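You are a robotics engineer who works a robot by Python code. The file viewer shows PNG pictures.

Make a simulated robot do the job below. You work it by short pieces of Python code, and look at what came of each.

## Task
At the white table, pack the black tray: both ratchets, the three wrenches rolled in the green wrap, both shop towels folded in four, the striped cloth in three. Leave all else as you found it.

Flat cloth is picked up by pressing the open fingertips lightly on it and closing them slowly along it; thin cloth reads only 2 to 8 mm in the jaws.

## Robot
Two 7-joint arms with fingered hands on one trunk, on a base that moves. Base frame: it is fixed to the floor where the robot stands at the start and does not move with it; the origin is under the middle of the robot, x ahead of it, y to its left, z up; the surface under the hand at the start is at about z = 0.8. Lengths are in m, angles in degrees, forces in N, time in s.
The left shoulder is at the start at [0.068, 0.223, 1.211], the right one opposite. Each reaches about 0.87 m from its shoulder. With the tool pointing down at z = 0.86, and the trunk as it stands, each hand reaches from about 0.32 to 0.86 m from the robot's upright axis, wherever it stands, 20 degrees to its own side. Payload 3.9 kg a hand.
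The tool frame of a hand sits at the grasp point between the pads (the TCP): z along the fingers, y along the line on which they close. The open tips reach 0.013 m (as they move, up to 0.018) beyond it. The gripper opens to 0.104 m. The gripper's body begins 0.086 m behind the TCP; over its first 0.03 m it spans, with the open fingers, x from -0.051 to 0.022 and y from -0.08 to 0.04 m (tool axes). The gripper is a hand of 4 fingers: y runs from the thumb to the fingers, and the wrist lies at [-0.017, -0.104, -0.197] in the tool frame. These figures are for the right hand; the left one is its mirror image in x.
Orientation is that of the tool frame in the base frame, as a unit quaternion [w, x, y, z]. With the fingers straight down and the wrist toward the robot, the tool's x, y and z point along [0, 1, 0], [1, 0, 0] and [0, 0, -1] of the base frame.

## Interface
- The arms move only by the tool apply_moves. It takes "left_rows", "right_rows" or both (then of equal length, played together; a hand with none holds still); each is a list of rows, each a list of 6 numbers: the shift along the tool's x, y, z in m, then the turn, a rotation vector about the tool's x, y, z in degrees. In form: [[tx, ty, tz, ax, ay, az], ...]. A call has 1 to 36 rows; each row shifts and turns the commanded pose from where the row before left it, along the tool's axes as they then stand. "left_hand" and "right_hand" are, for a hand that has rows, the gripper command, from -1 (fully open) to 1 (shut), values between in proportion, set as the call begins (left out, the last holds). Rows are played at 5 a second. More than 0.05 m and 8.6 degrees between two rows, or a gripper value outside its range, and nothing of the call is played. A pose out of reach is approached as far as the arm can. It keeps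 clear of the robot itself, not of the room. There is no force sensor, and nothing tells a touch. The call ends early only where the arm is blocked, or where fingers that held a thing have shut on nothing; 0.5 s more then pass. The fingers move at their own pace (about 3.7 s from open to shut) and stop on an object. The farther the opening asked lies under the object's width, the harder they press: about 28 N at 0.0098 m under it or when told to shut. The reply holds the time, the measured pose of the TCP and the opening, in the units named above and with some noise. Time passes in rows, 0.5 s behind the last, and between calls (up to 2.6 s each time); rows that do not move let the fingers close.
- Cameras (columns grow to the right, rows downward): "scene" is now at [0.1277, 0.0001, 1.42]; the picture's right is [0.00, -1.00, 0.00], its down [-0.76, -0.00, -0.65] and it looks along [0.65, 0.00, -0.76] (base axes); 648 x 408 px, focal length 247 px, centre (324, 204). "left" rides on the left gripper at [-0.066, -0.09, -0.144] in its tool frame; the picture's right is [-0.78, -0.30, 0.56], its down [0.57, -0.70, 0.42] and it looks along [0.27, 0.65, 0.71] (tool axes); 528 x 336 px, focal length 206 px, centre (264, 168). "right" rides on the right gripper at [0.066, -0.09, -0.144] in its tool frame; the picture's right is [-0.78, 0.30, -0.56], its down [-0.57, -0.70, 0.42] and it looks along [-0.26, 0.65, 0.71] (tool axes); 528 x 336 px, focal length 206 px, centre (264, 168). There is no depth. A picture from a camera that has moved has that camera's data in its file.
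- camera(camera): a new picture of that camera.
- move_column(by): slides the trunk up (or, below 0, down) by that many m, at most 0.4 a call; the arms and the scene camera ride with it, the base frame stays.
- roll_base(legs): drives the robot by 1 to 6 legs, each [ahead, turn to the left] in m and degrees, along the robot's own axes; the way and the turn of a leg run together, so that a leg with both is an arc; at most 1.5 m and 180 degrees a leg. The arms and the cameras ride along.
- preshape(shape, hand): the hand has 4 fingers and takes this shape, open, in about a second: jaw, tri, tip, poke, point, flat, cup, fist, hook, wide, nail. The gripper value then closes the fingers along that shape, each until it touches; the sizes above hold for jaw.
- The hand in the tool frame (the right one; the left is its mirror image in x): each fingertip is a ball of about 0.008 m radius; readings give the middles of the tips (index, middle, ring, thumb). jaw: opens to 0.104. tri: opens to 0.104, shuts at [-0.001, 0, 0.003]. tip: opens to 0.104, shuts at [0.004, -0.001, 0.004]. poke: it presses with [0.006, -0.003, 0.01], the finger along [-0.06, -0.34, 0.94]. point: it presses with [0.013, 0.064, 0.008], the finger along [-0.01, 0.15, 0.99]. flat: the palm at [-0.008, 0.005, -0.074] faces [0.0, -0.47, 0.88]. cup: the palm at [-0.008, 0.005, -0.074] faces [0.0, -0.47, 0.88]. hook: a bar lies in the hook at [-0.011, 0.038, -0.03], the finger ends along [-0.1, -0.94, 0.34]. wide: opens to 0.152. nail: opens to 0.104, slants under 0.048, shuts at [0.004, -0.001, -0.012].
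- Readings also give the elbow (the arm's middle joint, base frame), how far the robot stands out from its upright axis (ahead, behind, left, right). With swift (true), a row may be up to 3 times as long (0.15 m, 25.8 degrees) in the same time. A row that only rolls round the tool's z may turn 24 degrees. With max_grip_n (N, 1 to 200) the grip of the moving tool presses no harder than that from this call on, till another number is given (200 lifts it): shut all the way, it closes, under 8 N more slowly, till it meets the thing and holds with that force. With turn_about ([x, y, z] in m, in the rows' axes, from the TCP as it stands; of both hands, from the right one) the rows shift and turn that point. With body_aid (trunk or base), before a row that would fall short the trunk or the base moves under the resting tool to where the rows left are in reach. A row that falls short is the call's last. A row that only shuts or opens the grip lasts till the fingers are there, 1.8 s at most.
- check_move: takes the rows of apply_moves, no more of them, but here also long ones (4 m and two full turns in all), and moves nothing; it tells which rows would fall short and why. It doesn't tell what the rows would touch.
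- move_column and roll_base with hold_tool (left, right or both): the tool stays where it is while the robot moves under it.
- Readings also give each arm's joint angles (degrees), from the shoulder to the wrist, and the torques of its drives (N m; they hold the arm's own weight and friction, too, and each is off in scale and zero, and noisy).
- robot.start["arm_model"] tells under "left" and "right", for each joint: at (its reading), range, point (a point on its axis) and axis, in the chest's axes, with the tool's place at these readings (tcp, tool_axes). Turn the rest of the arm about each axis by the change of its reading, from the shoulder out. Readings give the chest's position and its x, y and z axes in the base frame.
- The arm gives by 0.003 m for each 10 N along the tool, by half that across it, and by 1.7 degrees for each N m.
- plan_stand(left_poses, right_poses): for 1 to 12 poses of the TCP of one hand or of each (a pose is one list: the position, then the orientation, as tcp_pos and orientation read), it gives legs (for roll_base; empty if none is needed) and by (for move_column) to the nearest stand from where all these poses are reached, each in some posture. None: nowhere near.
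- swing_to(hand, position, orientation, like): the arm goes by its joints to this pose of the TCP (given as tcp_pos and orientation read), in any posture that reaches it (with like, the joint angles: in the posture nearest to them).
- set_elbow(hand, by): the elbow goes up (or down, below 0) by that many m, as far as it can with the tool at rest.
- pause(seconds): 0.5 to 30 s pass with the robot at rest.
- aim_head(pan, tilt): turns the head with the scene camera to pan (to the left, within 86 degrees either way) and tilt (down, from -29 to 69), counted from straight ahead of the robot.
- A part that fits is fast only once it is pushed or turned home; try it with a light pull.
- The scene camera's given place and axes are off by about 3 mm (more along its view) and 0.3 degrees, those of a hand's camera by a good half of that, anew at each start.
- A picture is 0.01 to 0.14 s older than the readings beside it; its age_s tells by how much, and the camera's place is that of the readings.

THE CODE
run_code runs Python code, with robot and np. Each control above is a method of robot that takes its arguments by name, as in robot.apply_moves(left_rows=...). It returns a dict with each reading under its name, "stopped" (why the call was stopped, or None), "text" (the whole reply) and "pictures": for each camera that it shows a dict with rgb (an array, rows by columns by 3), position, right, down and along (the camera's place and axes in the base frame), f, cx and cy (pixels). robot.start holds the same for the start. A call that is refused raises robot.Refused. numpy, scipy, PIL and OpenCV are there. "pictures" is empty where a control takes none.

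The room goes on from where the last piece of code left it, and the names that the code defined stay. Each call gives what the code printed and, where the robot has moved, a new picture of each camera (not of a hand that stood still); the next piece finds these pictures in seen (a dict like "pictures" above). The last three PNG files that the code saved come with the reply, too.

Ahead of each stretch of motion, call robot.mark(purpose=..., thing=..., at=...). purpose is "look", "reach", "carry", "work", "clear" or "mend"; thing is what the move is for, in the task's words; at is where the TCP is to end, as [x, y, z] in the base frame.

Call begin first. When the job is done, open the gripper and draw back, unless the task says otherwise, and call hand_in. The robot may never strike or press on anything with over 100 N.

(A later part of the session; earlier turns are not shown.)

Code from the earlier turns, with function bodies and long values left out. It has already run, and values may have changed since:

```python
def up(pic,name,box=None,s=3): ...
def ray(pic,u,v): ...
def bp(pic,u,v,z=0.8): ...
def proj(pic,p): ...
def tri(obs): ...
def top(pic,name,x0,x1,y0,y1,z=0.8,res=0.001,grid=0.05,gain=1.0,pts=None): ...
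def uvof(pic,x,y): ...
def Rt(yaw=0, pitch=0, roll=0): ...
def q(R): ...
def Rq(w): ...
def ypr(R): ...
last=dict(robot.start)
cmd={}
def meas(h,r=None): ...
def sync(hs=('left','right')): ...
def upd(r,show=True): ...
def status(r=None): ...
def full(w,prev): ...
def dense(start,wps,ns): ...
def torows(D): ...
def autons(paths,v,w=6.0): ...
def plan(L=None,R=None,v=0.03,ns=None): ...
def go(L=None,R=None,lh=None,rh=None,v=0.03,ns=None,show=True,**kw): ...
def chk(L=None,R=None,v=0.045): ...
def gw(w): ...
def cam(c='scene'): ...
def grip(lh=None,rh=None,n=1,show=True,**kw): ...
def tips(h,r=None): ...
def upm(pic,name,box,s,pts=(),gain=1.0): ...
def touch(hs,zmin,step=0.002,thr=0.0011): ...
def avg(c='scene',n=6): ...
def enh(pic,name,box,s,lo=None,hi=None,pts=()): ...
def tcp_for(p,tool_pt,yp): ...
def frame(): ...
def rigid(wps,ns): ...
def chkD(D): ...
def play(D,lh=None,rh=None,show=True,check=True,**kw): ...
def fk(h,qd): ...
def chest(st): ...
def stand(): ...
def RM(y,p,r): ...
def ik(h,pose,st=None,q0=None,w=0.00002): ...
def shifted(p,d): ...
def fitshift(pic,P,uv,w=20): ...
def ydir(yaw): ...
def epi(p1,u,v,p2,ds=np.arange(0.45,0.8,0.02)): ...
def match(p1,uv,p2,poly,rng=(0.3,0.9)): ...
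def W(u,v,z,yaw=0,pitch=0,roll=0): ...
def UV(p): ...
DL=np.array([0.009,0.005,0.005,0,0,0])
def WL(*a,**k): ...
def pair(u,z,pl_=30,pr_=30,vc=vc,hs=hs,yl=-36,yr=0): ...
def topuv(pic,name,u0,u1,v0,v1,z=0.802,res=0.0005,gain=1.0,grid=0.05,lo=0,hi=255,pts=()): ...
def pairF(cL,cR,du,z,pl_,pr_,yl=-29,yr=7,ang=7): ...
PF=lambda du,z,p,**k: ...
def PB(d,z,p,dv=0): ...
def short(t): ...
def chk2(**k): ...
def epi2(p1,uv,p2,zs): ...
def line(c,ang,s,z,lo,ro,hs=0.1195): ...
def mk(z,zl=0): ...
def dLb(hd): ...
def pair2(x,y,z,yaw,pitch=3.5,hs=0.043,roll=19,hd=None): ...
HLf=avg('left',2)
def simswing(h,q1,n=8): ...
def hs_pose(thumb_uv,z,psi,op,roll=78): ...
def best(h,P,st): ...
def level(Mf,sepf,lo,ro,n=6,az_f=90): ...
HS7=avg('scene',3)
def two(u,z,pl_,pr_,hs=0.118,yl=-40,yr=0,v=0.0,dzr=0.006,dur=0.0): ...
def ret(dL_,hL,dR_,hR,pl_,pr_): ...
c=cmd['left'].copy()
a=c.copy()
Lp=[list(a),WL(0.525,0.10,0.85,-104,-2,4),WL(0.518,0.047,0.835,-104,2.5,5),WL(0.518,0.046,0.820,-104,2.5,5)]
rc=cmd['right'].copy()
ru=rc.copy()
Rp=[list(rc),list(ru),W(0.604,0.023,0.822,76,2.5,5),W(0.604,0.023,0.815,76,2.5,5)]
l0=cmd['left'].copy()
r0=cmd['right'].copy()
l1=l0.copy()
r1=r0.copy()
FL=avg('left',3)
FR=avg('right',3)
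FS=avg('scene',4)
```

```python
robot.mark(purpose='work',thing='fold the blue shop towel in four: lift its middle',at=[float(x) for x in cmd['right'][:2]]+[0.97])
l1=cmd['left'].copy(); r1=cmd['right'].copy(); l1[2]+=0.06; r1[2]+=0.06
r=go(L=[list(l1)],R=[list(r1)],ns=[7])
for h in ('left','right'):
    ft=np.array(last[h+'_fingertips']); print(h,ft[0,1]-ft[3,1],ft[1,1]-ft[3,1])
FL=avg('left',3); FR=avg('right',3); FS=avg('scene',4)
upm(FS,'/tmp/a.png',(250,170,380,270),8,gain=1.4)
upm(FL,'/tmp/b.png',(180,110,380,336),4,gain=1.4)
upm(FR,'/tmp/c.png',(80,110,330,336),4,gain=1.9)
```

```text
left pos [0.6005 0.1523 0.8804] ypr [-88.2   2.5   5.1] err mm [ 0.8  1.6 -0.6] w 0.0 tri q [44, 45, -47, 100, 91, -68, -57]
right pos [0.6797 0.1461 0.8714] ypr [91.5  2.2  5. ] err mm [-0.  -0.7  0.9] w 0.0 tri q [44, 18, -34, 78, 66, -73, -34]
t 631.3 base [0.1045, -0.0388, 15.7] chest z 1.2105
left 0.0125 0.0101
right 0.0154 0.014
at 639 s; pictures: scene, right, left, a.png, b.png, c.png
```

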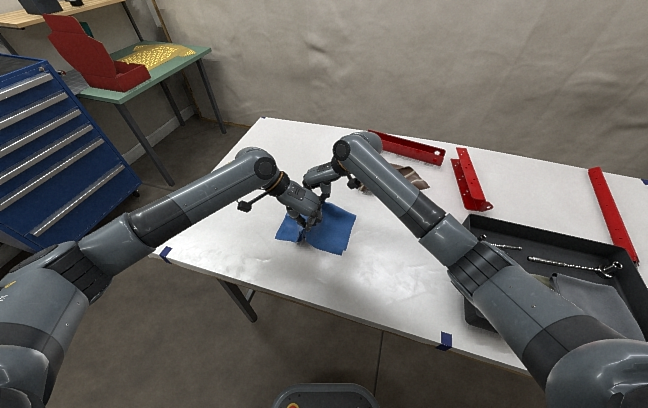

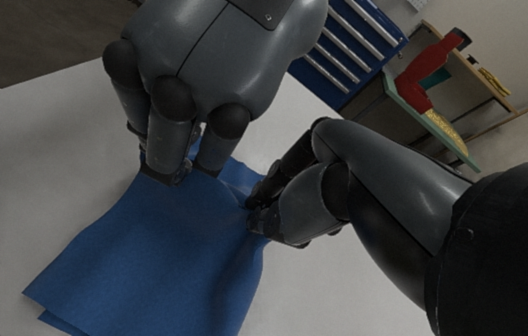

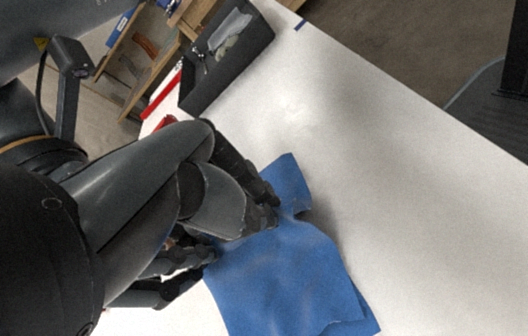

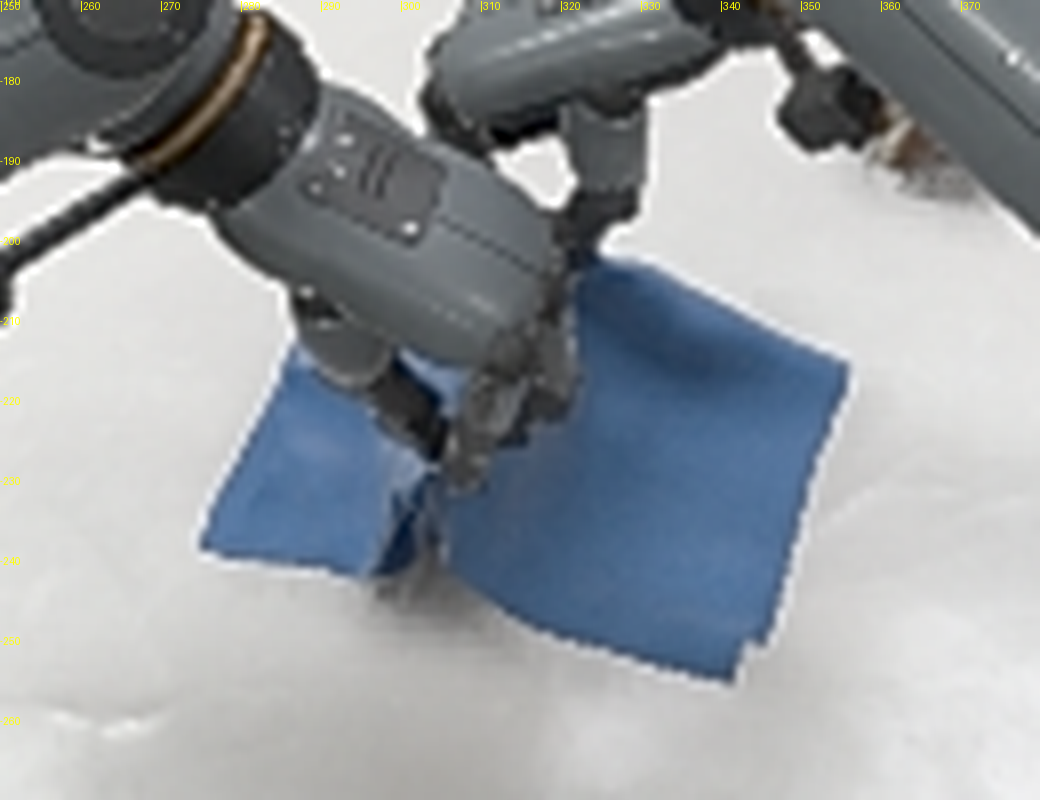

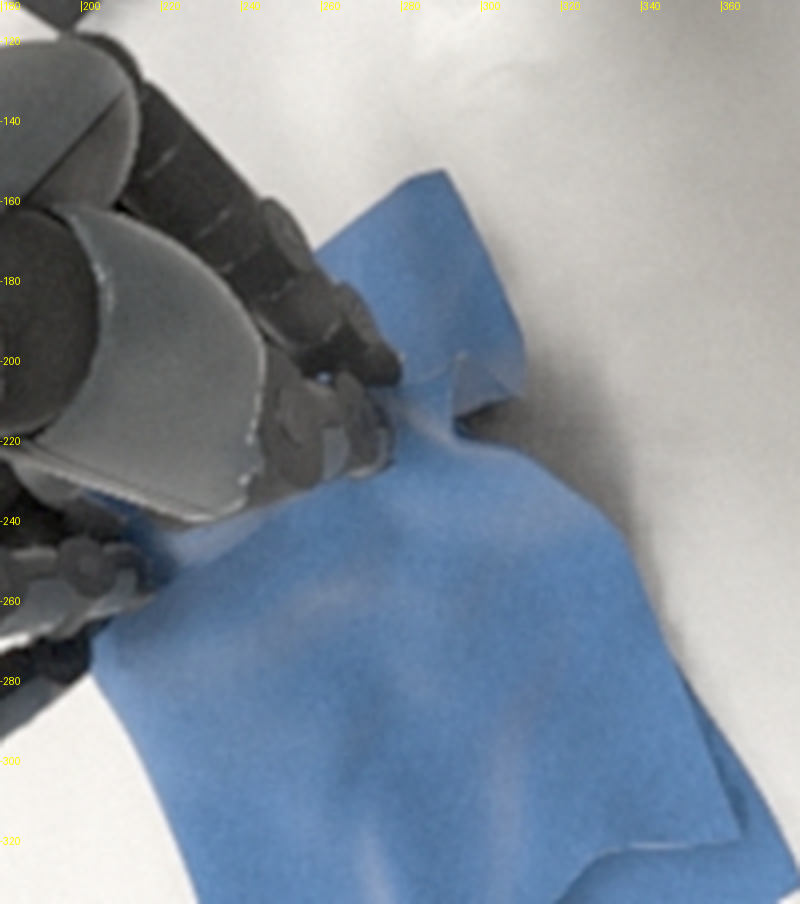

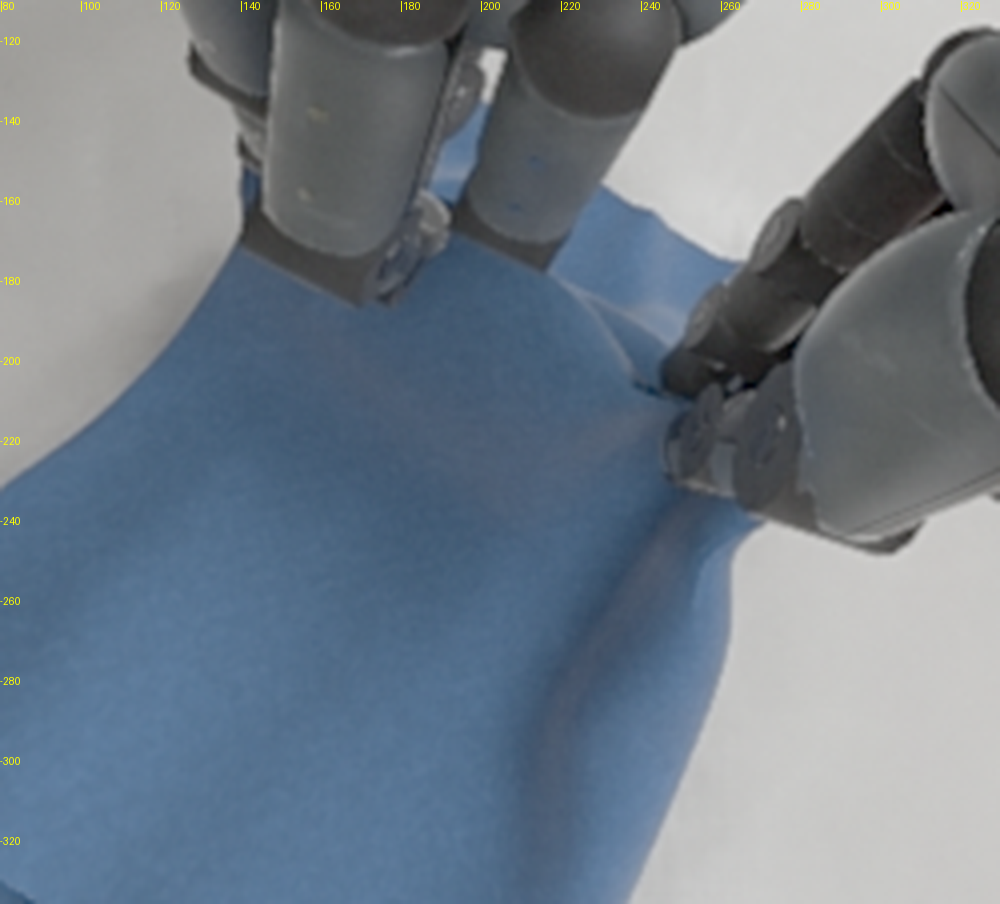

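```python
l1=cmd['left'].copy(); r1=cmd['right'].copy(); l1[2]=1.035; r1[2]=1.028
r=go(L=[list(l1)],R=[list(r1)],v=0.015)
FL=avg('left',3); FR=avg('right',3); FS=avg('scene',4)
upm(FS,'/tmp/a.png',(250,140,380,270),7,gain=1.4)
upm(FL,'/tmp/b.png',(180,140,400,336),4,gain=1.4)
upm(FR,'/tmp/c.png',(80,130,330,336),4,gain=1.9)
print(last['left_elbow'],last['right_elbow'],last['stands out'])
```

```text
left pos [0.6002 0.1527 1.035 ] ypr [-88.3   2.6   5.1] err mm [0.5 2.  0. ] w 0.0 tri q [54, 50, -38, 106, 101, -79, -46]
right pos [0.6795 0.146  1.0281] ypr [91.8  2.4  5. ] err mm [-0.2 -0.8  0.1] w 0.0 tri q [55, 21, -27, 87, 71, -87, -22]
t 645.6 base [0.1045, -0.0388, 15.7] chest z 1.2102
[0.2931, 0.4219, 1.1379] [0.5009, -0.2078, 1.0809] [0.66, 0.24, 0.47, 0.35]
at 653 s; pictures: scene, right, left, a.png, b.png, c.png
```

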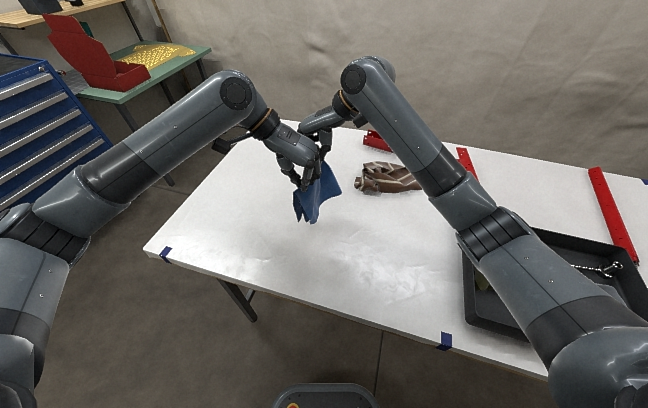

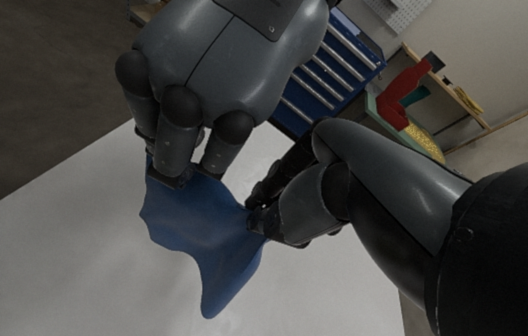

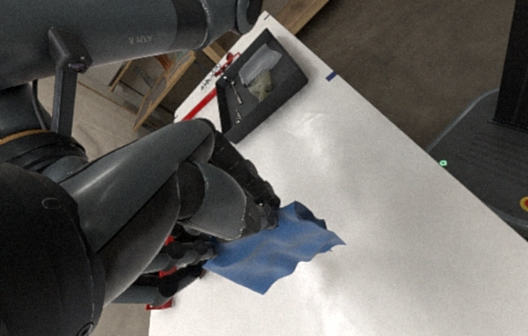

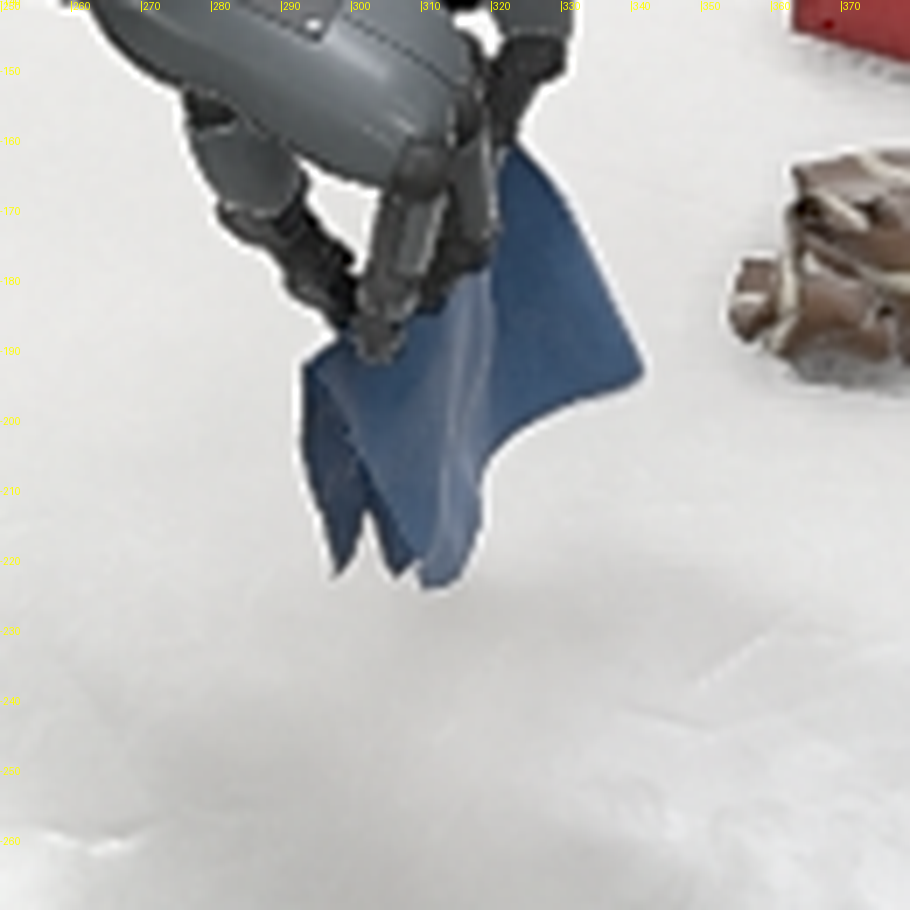

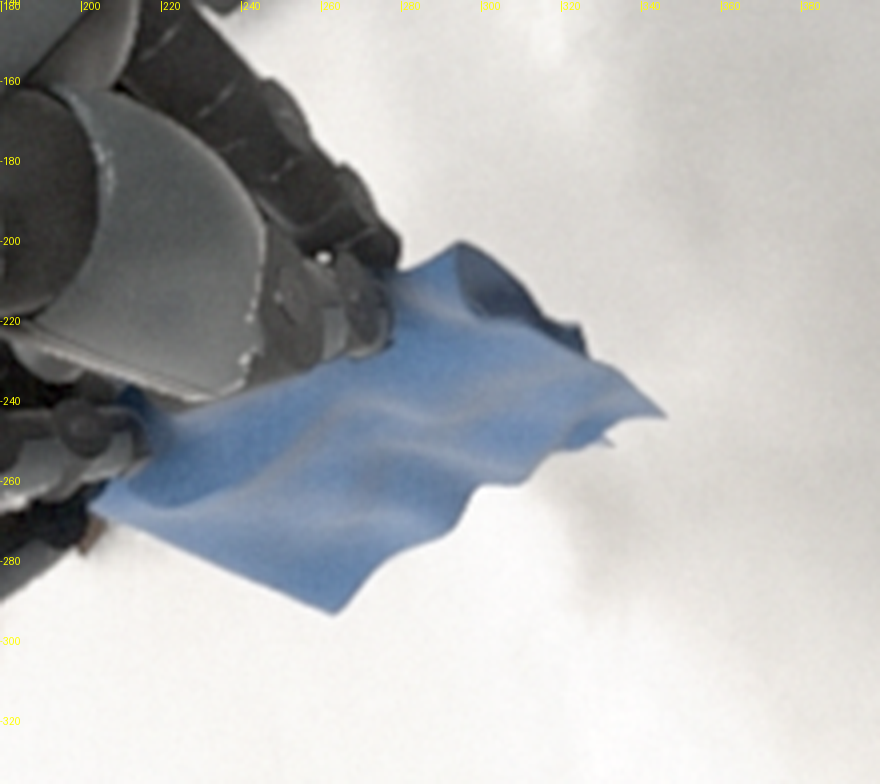

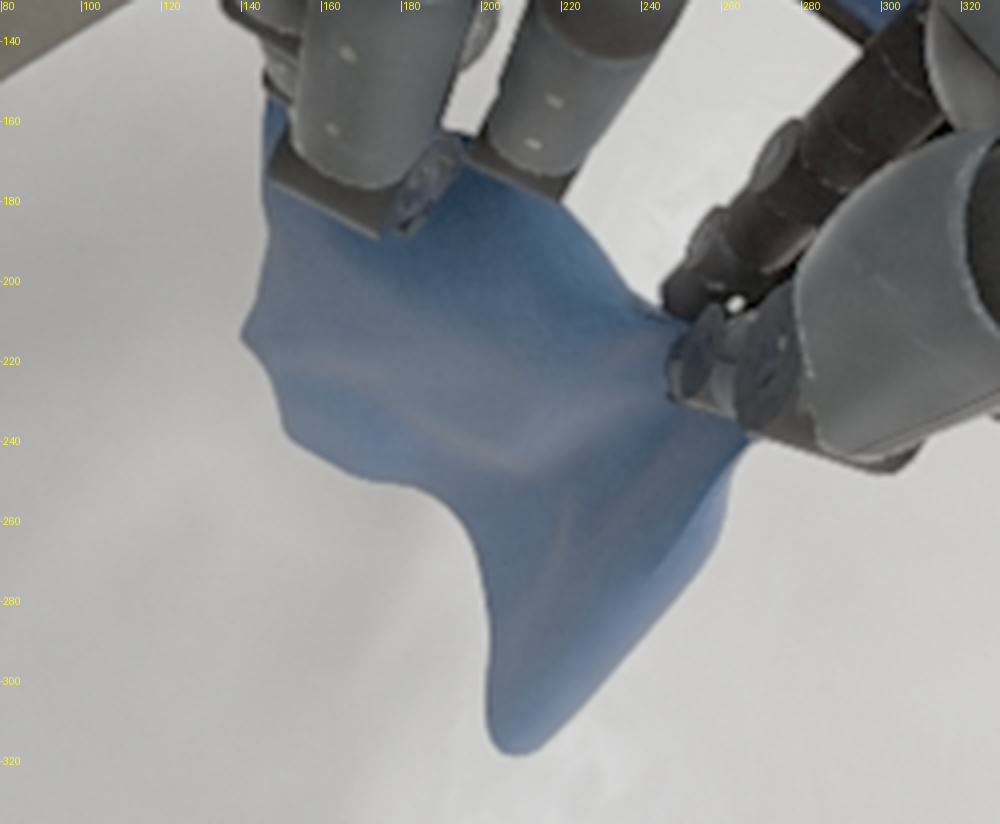

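```python
Lh=shifted(FL,-DL[:3])
cL=meas('left')[:3]-DL[:3]; cR=meas('right')[:3]; ax=(cR-cL)[:2]; ax/=np.linalg.norm(ax); lf=np.array([-ax[1],ax[0]]); cM=(cL+cR)/2
def rel(p): return np.round([ (p[:2]-cM[:2])@ax,(p[:2]-cM[:2])@lf,p[2]-cM[2]],3)
for n,obs in [('R far',[(FS,341.5,193),(FR,208,318)]),('L near',[(FS,298,222),(Lh,346,244)]),('R near',[(FS,306.5,222),(FR,140,213)]),('R near2',[(FS,311,224),(FR,152,238)]),('top near',[(FS,293.5,192.5),(Lh,295,200)])]:
    p_,e_=tri(obs); print(n,rel(p_),e_)
for z in (0.885,0.895,0.905): print('L far',rel(bp(Lh,263,293,z)))
print(rel(cL),rel(cR),np.degrees(np.arctan2(ax[1],ax[0])))
```

```text
R far [ 0.08  -0.067 -0.134] [array([0.5, 0.1]), array([ 0.5, -1.4])]
L near [-0.058  0.016 -0.129] [array([0., 0.]), array([ 0., -0.])]
R near [-0.051 -0.007 -0.132] [array([1.1, 0.5]), array([ 2. , -2.2])]
R near2 [-0.025 -0.011 -0.174] [array([1.7, 0.7]), array([ 2.6, -3.5])]
top near [-0.074  0.01   0.002] [array([ 0.2, -0.2]), array([ 0.8, -0. ])]
L far [ 0.092  0.021 -0.144]
L far [ 0.084  0.024 -0.134]
L far [ 0.077  0.026 -0.124]
[-0.044  0.     0.001] [ 0.044  0.    -0.001] -1.10295349246247
at 653 s; pictures: none, as the robot has not moved
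```

```python
robot.mark(purpose='carry',thing='folded blue shop towel to the tray',at=[0.604,-0.45,0.85])
r=robot.roll_base(legs=[[0,-34]]); upd(r,False); sync(); status(r); print(r['stopped'])
TS=avg('scene',4); TL=avg('left',3); TR=avg('right',3)
top(TS,'/tmp/a.png',0.42,0.82,-0.70,-0.10,z=0.857,res=0.0006)
top(shifted(TL,-dLb(stand()[2])),'/tmp/b.png',0.42,0.82,-0.70,-0.10,z=0.857,res=0.0006)
```

```text
left pos [ 0.6218 -0.1605  1.0346] ypr [-122.6    2.7    5.1] err mm [0. 0. 0.] w 0.0 tri q [54, 50, -38, 106, 101, -79, -46]
right pos [ 0.6836 -0.2103  1.0278] ypr [57.5  2.4  5. ] err mm [0. 0. 0.] w 0.0 tri q [55, 21, -27, 87, 71, -87, -22]
t 656.2 base [0.1038, -0.0384, -18.8] chest z 1.2105
None
at 664 s; pictures: scene, right, left, a.png, b.png
```

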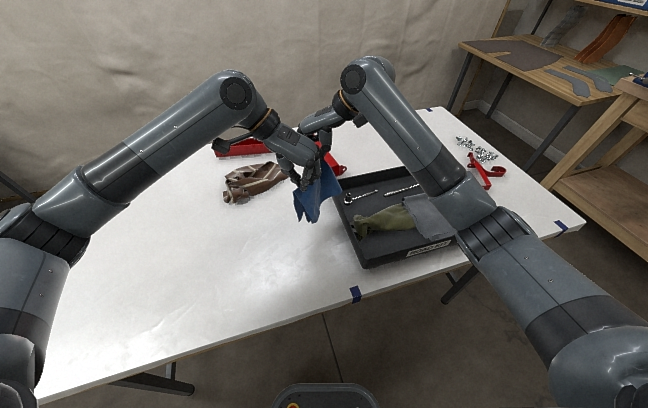

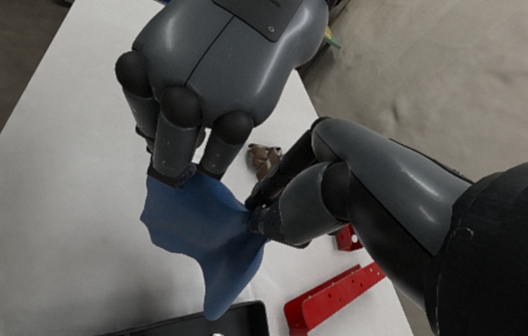

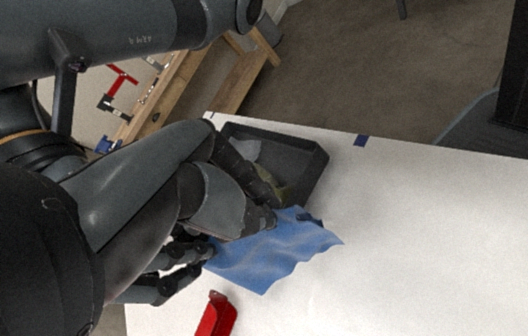

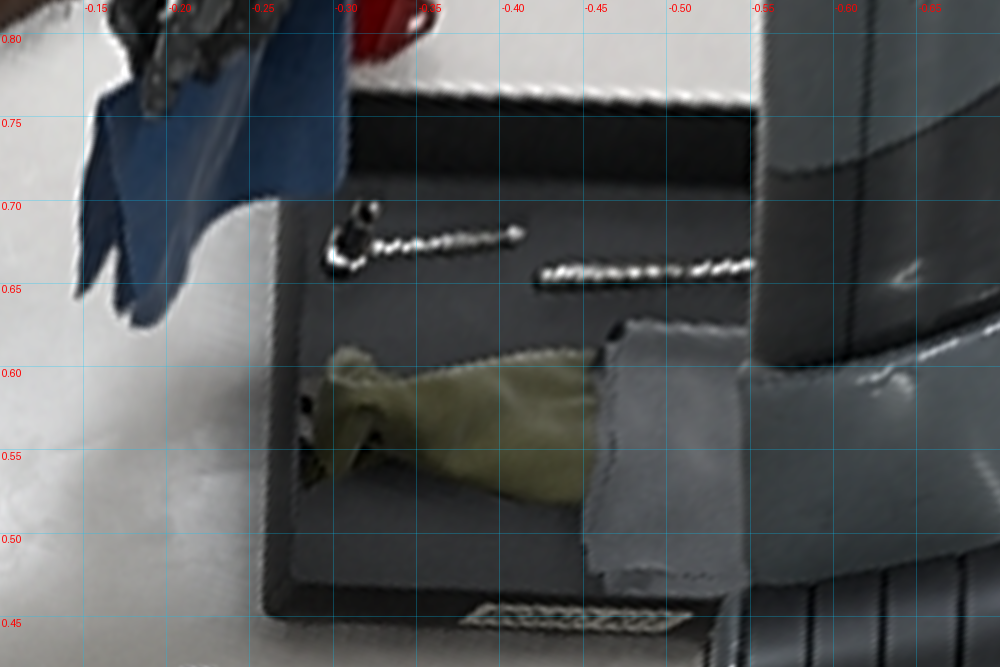

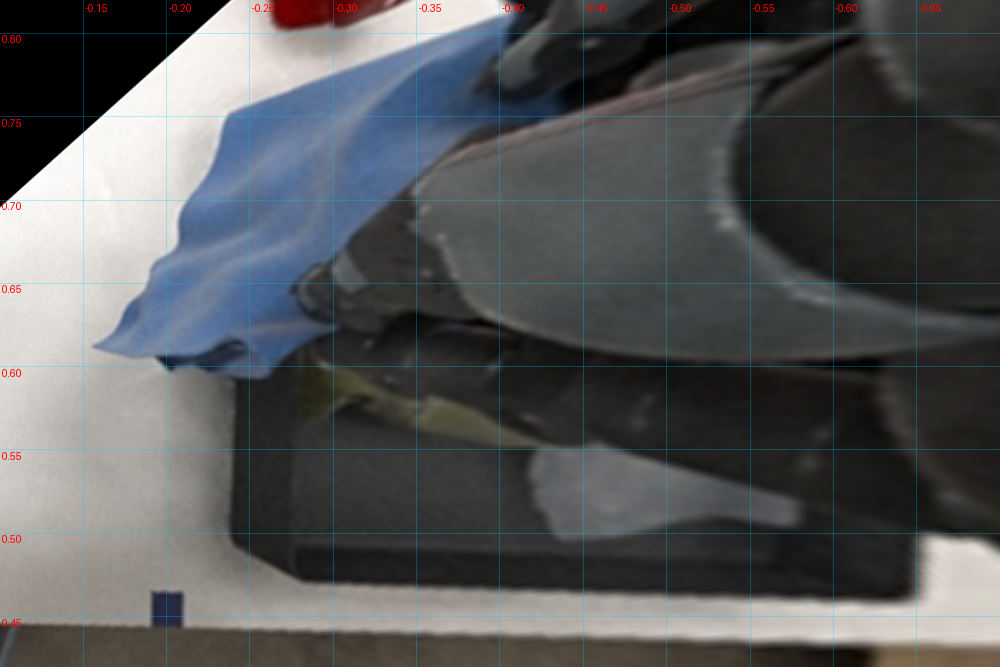

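```python
def pairO(x,y,z,ang,tilt=0,dzf=0.0,hs=0.044,roll=5):
    e=np.array([np.cos(np.radians(ang)),np.sin(np.radians(ang)),0]); c=np.array([x,y,z]); o=dLb(stand()[2]); o[2]=0.009
    return list(c-hs*e+o)+[ang-90,2.5-tilt,roll], list(c+hs*e+[0,0,dzf])+[ang+90,2.5+tilt,roll]
wp=[(0.60,-0.17,0.995,-18,0),(0.568,-0.20,0.968,-3,2),(0.562,-0.29,0.955,-1.5,6),(0.561,-0.35,0.92,-1.5,10),(0.560,-0.395,0.888,-1.5,12,0.003)]
Ls,Rs=[list(x) for x in zip(*[pairO(*w) for w in wp])]
wp2=[(0.559,-0.432,0.862,-1.5,12,0.008),(0.558,-0.452,0.835,-1.5,10,0.014)]
Ls2,Rs2=[list(x) for x in zip(*[pairO(*w) for w in wp2])]
print(chk2(L=Ls+Ls2,R=Rs+Rs2))
robot.mark(purpose='carry',thing='folded blue shop towel into the tray',at=[float(x) for x in Rs2[-1][:3]])
r=go(L=Ls,R=Rs,v=0.016)
TS=avg('scene',4); TL=avg('left',3); TR=avg('right',3)
upm(TS,'/tmp/a.png',(310,150,470,290),6,gain=1.5)
```

```text
every row is in reach
left pos [ 0.5261 -0.396   0.8964] ypr [-91.5  -9.6   5.4] err mm [-0.  -0.8 -0.6] w 0.0 tri q [65, 9, -68, 82, 54, -66, 7]
right pos [ 0.6025 -0.3971  0.8899] ypr [88.4 14.6  5.2] err mm [-1.5 -0.9 -1.1] w 0.0 tri q [47, 30, -18, 58, 93, -104, -83]
t 670.8 base [0.1038, -0.0383, -18.8] chest z 1.2104
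at 671 s; pictures: scene, right, left, a.png
```

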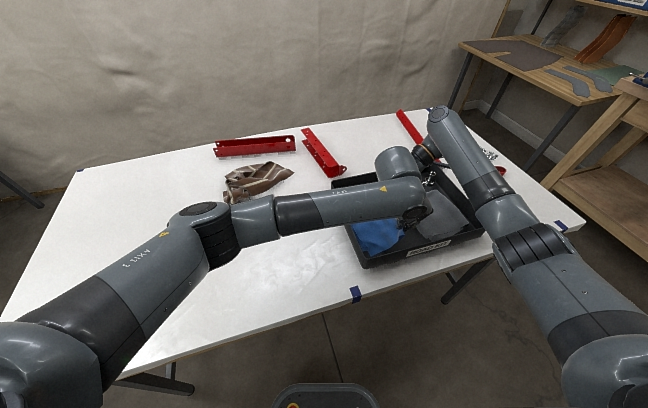

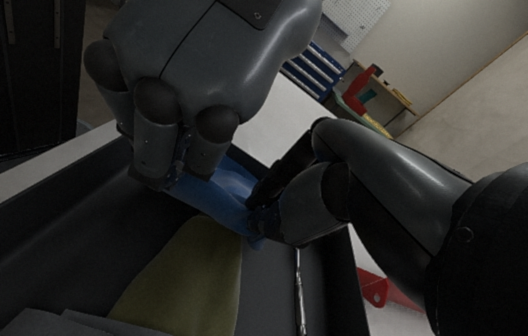

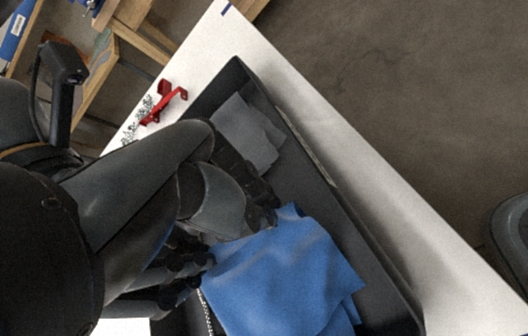

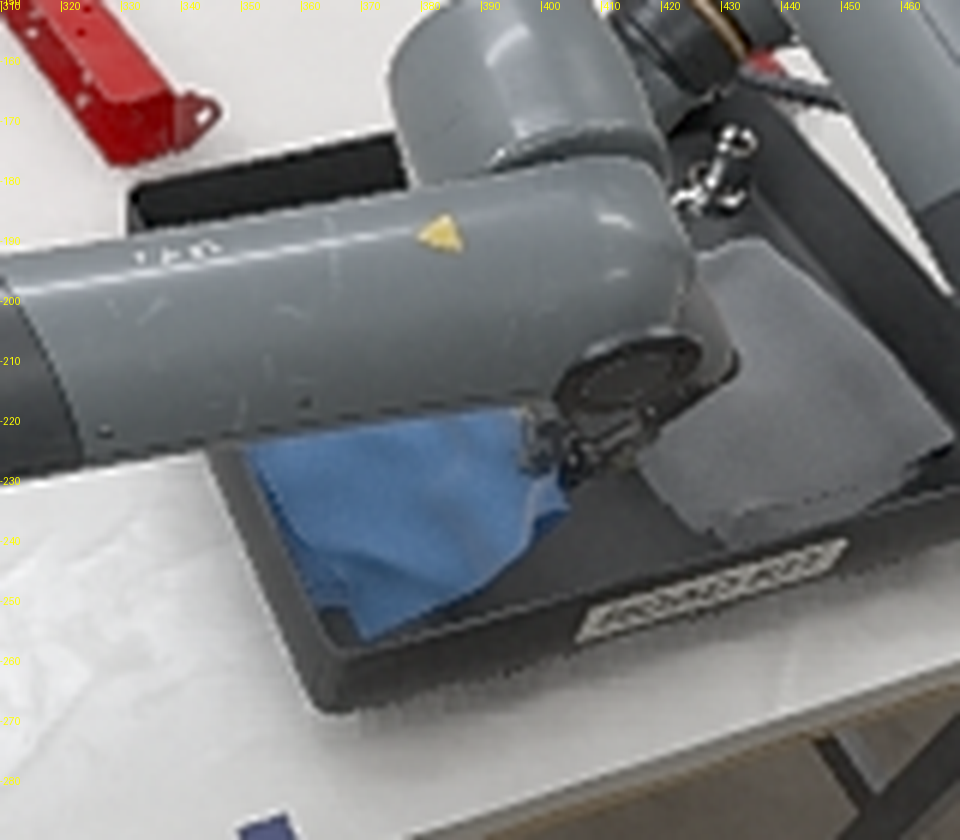

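```python
wp2=[(0.559,-0.432,0.862,-1.5,12,0.008),(0.558,-0.455,0.832,-1.5,10,0.016)]
Ls2,Rs2=[list(x) for x in zip(*[pairO(*w) for w in wp2])]
r=go(L=Ls2,R=Rs2,v=0.011)
TS=avg('scene',4); TL=avg('left',3); TR=avg('right',3)
upm(TS,'/tmp/a.png',(310,150,470,290),6,gain=1.5)
upm(TL,'/tmp/b.png',(160,130,400,336),4,gain=1.5)
upm(TR,'/tmp/c.png',(60,110,330,336),3.6,gain=2.3)
```

```text
left pos [ 0.5252 -0.4553  0.8417] ypr [-91.5  -7.8   5.3] err mm [ 1.1 -0.1  0.7] w 0.0 tri q [72, -4, -77, 58, 63, -51, 4]
right pos [ 0.5986 -0.4561  0.8466] ypr [88.2 12.8  5.4] err mm [-3.4  0.1 -1.4] w 0.0 tri q [60, 28, -26, 25, 91, -103, -104]
t 673.3 base [0.1038, -0.0383, -18.8] chest z 1.2092
at 673 s; pictures: scene, right, left, a.png, b.png, c.png
```

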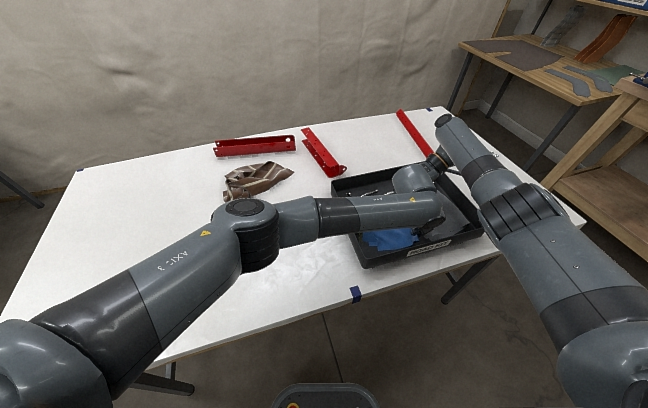

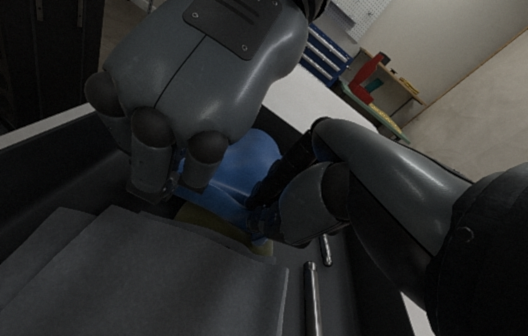

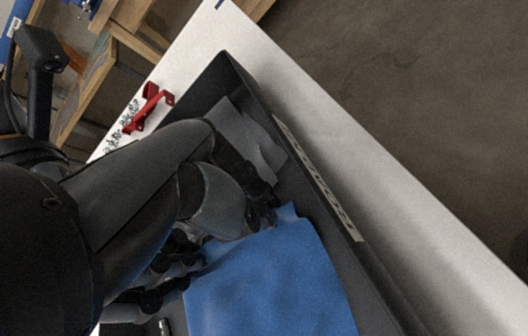

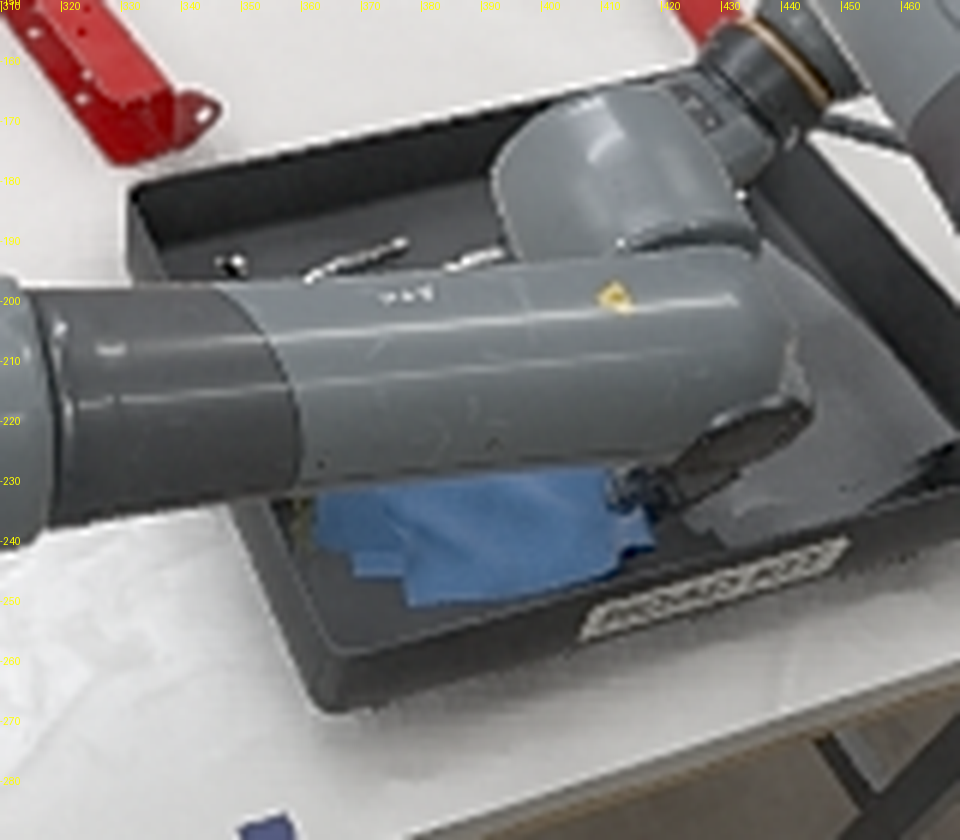

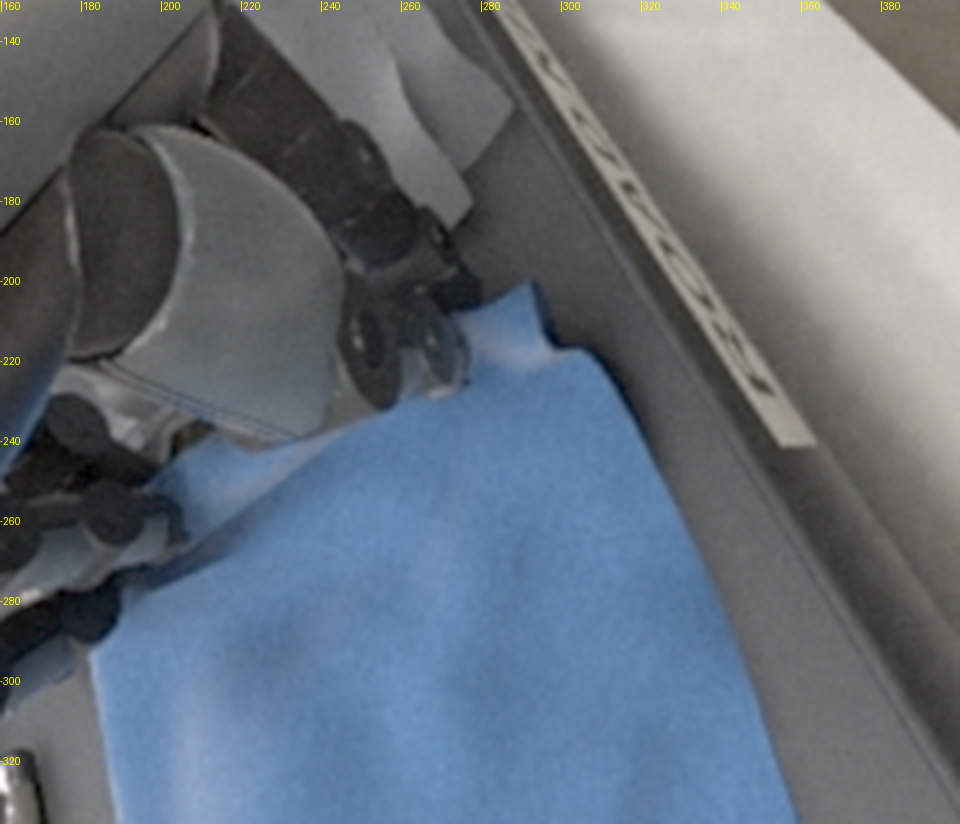

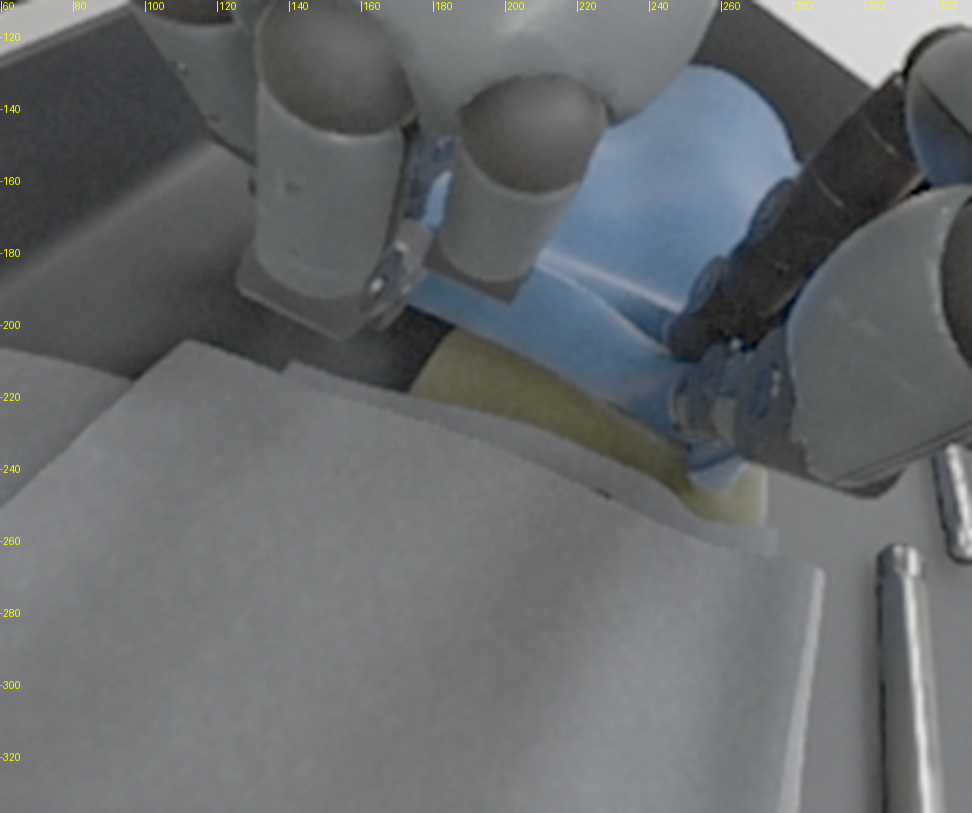

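```python
wp=[(0.558,-0.460,0.826,-1.5,4,0.020),(0.557,-0.478,0.828,-1.5,0,0.020),(0.556,-0.482,0.86,-1.5,0,0.01),(0.56,-0.46,0.93,-3,0,0)]
Ls,Rs=[list(x) for x in zip(*[pairO(*w) for w in wp])]
print(chk2(L=Ls,R=Rs))
robot.mark(purpose='clear',thing='let go of the blue shop towel in the tray',at=[float(x) for x in Rs[-1][:3]])
r=go(L=Ls,R=Rs,ns=[5,3,3,3],lh=gw(0.024),rh=gw(0.024))
TS=avg('scene',4); TL=avg('left',3); TR=avg('right',3)
upm(TL,'/tmp/b.png',(160,130,420,336),4,gain=1.5)
upm(TR,'/tmp/c.png',(60,110,330,336),3.6,gain=2.3)
```

```text
every row is in reach
left pos [ 0.5255 -0.4594  0.9379] ypr [-92.9   2.5   5. ] err mm [-0.7 -0.4 -1.1] w 0.0249 tri q [79, 10, -78, 77, 66, -45, 12]
right pos [ 0.6034 -0.4627  0.9299] ypr [87.2  2.9  5.1] err mm [-0.5 -0.4 -0.1] w 0.0246 tri q [53, 38, -25, 59, 92, -104, -82]
t 676.7 base [0.1038, -0.0383, -18.8] chest z 1.2106
at 677 s; pictures: scene, right, left, b.png, c.png
```

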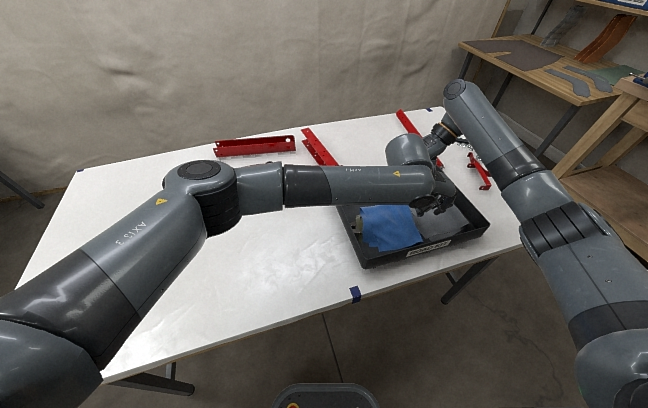

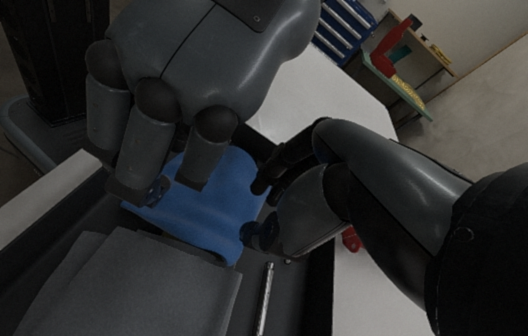

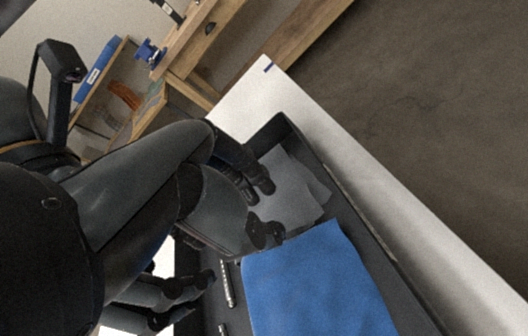

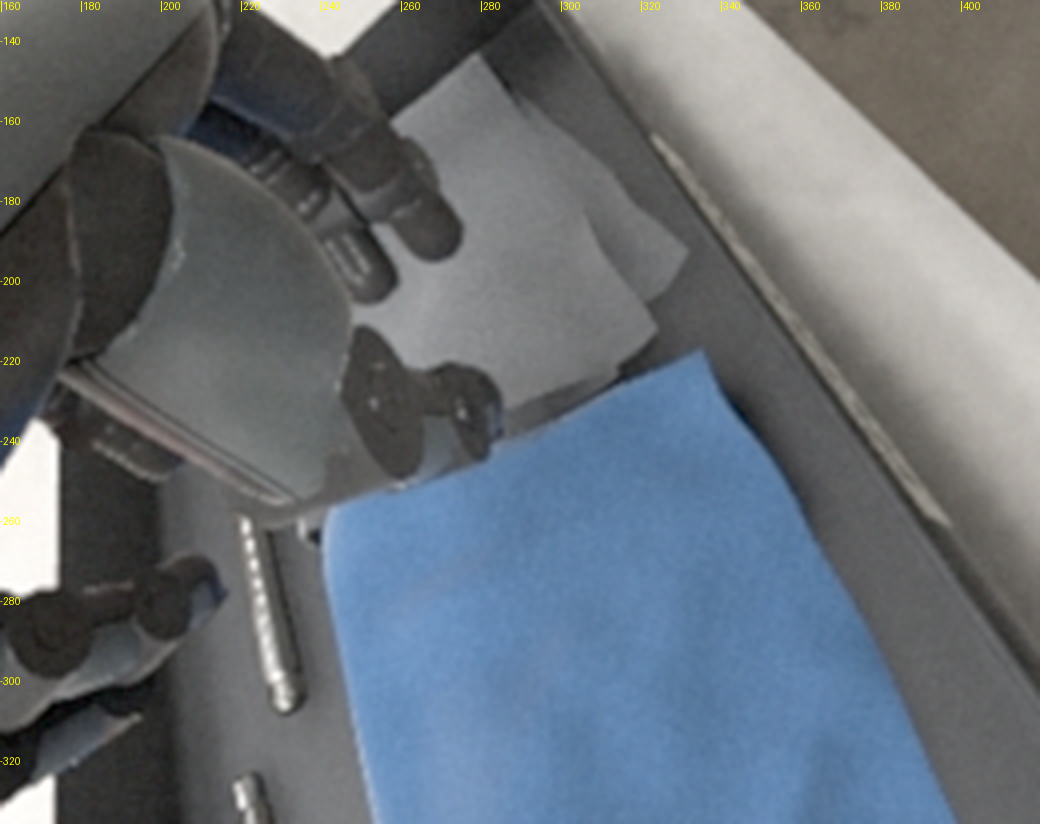

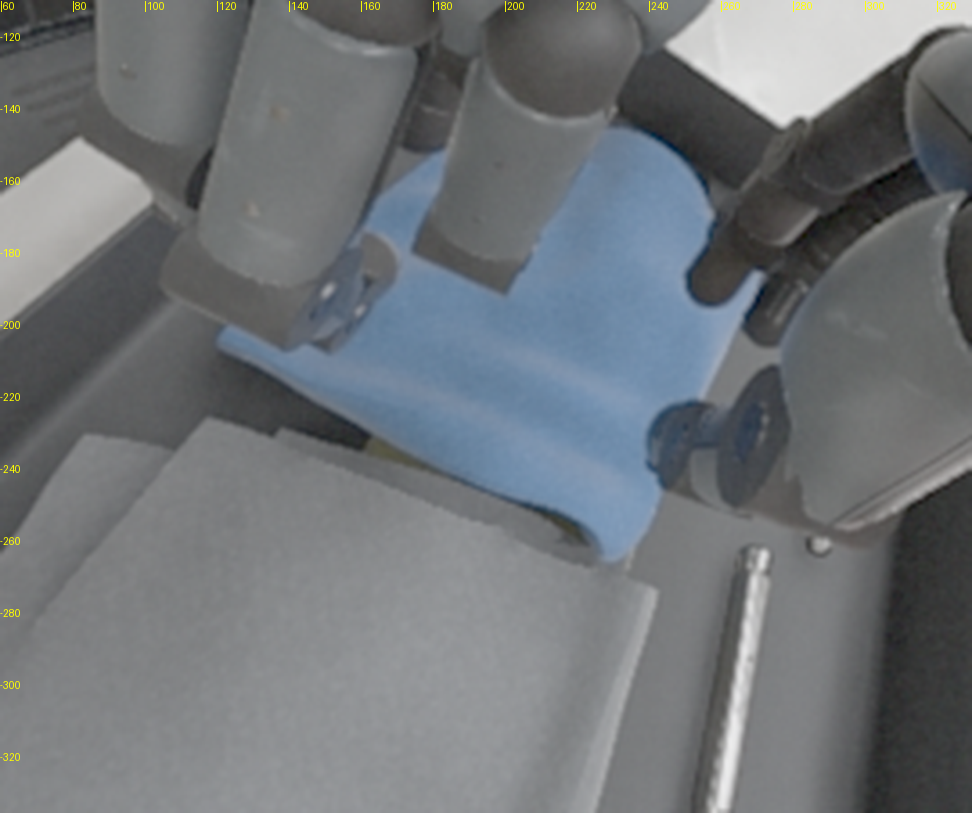

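```python
TS=avg('scene',8)
upm(TS,'/tmp/a.png',(210,145,305,215),10,gain=1.4)
c0=np.array([0.91,-0.07,0.82])
for k,v in list(globals().items()):
    if isinstance(v,dict) and 'rgb' in v and 'position' in v:
        uv=proj(v,c0); H,Wd=np.array(v['rgb']).shape[:2]
        dep=(c0-np.array(v['position']))@np.array(v['along'])
        if Wd==528 and dep>0 and 0<uv[0]<Wd and 0<uv[1]<H: print(k,np.round(v['position'],2),np.round(uv),round(dep,2))
upm(HLf,'/tmp/b.png',(350,195,450,300),9,gain=1.3)
upm(HS7,'/tmp/c.png',(340,145,440,205),9,gain=1.3)
```

```text
HL [ 0.39 -0.03  0.98] [246.  34.] 0.46
HL0 [0.42 0.06 1.1 ] [313.  42.] 0.49
HR [ 0.57 -0.17  1.11] [386. 165.] 0.39
pl [ 0.59 -0.44  1.15] [ 97. 290.] 0.41
Hl [ 0.45 -0.07  0.98] [213.  66.] 0.43
PR0 [0.51 0.08 1.13] [351. 285.] 0.44
PR1 [0.66 0.1  1.06] [308. 241.] 0.36
PR3 [0.71 0.11 1.06] [306. 271.] 0.32
PR4 [0.71 0.11 1.06] [306. 271.] 0.32
R4 [0.7  0.11 1.08] [300. 273.] 0.33
PR5 [ 0.47 -0.07  1.07] [276. 246.] 0.47
PR6 [0.56 0.06 1.1 ] [360. 154.] 0.43
PL7 [0.36 0.19 1.03] [340.  32.] 0.51
PR7 [ 0.5  -0.06  1.02] [318. 189.] 0.44
PL8 [0.51 0.36 1.05] [325. 207.] 0.6
PR8 [0.54 0.13 1.22] [285. 246.] 0.54
PR10 [ 0.61 -0.11  1.14] [343. 196.] 0.41
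PL10 [0.53 0.32 1.29] [331. 257.] 0.63
HLf [0.44 0.21 1.29] [416. 238.] 0.56
HR2 [ 0.57 -0.17  1.11] [386. 165.] 0.39
HL2 [0.51 0.34 1.29] [317. 295.] 0.62
HR3 [ 0.57 -0.17  1.11] [386. 165.] 0.39
HR4 [0.49 0.11 1.12] [328. 140.] 0.52
HR5 [0.56 0.21 1.12] [311. 152.] 0.53
HR6 [0.56 0.23 1.13] [314. 151.] 0.54
HR7 [0.46 0.01 1.23] [230. 243.] 0.57
HL7 [0.41 0.21 1.25] [345. 154.] 0.66
Lh [0.51 0.24 1.16] [210. 224.] 0.57
FL [0.52 0.25 1.17] [213. 221.] 0.58
TR [ 0.55 -0.56  1.07] [365. 157.] 0.59
at 677 s; pictures: a.png, b.png, c.png
```

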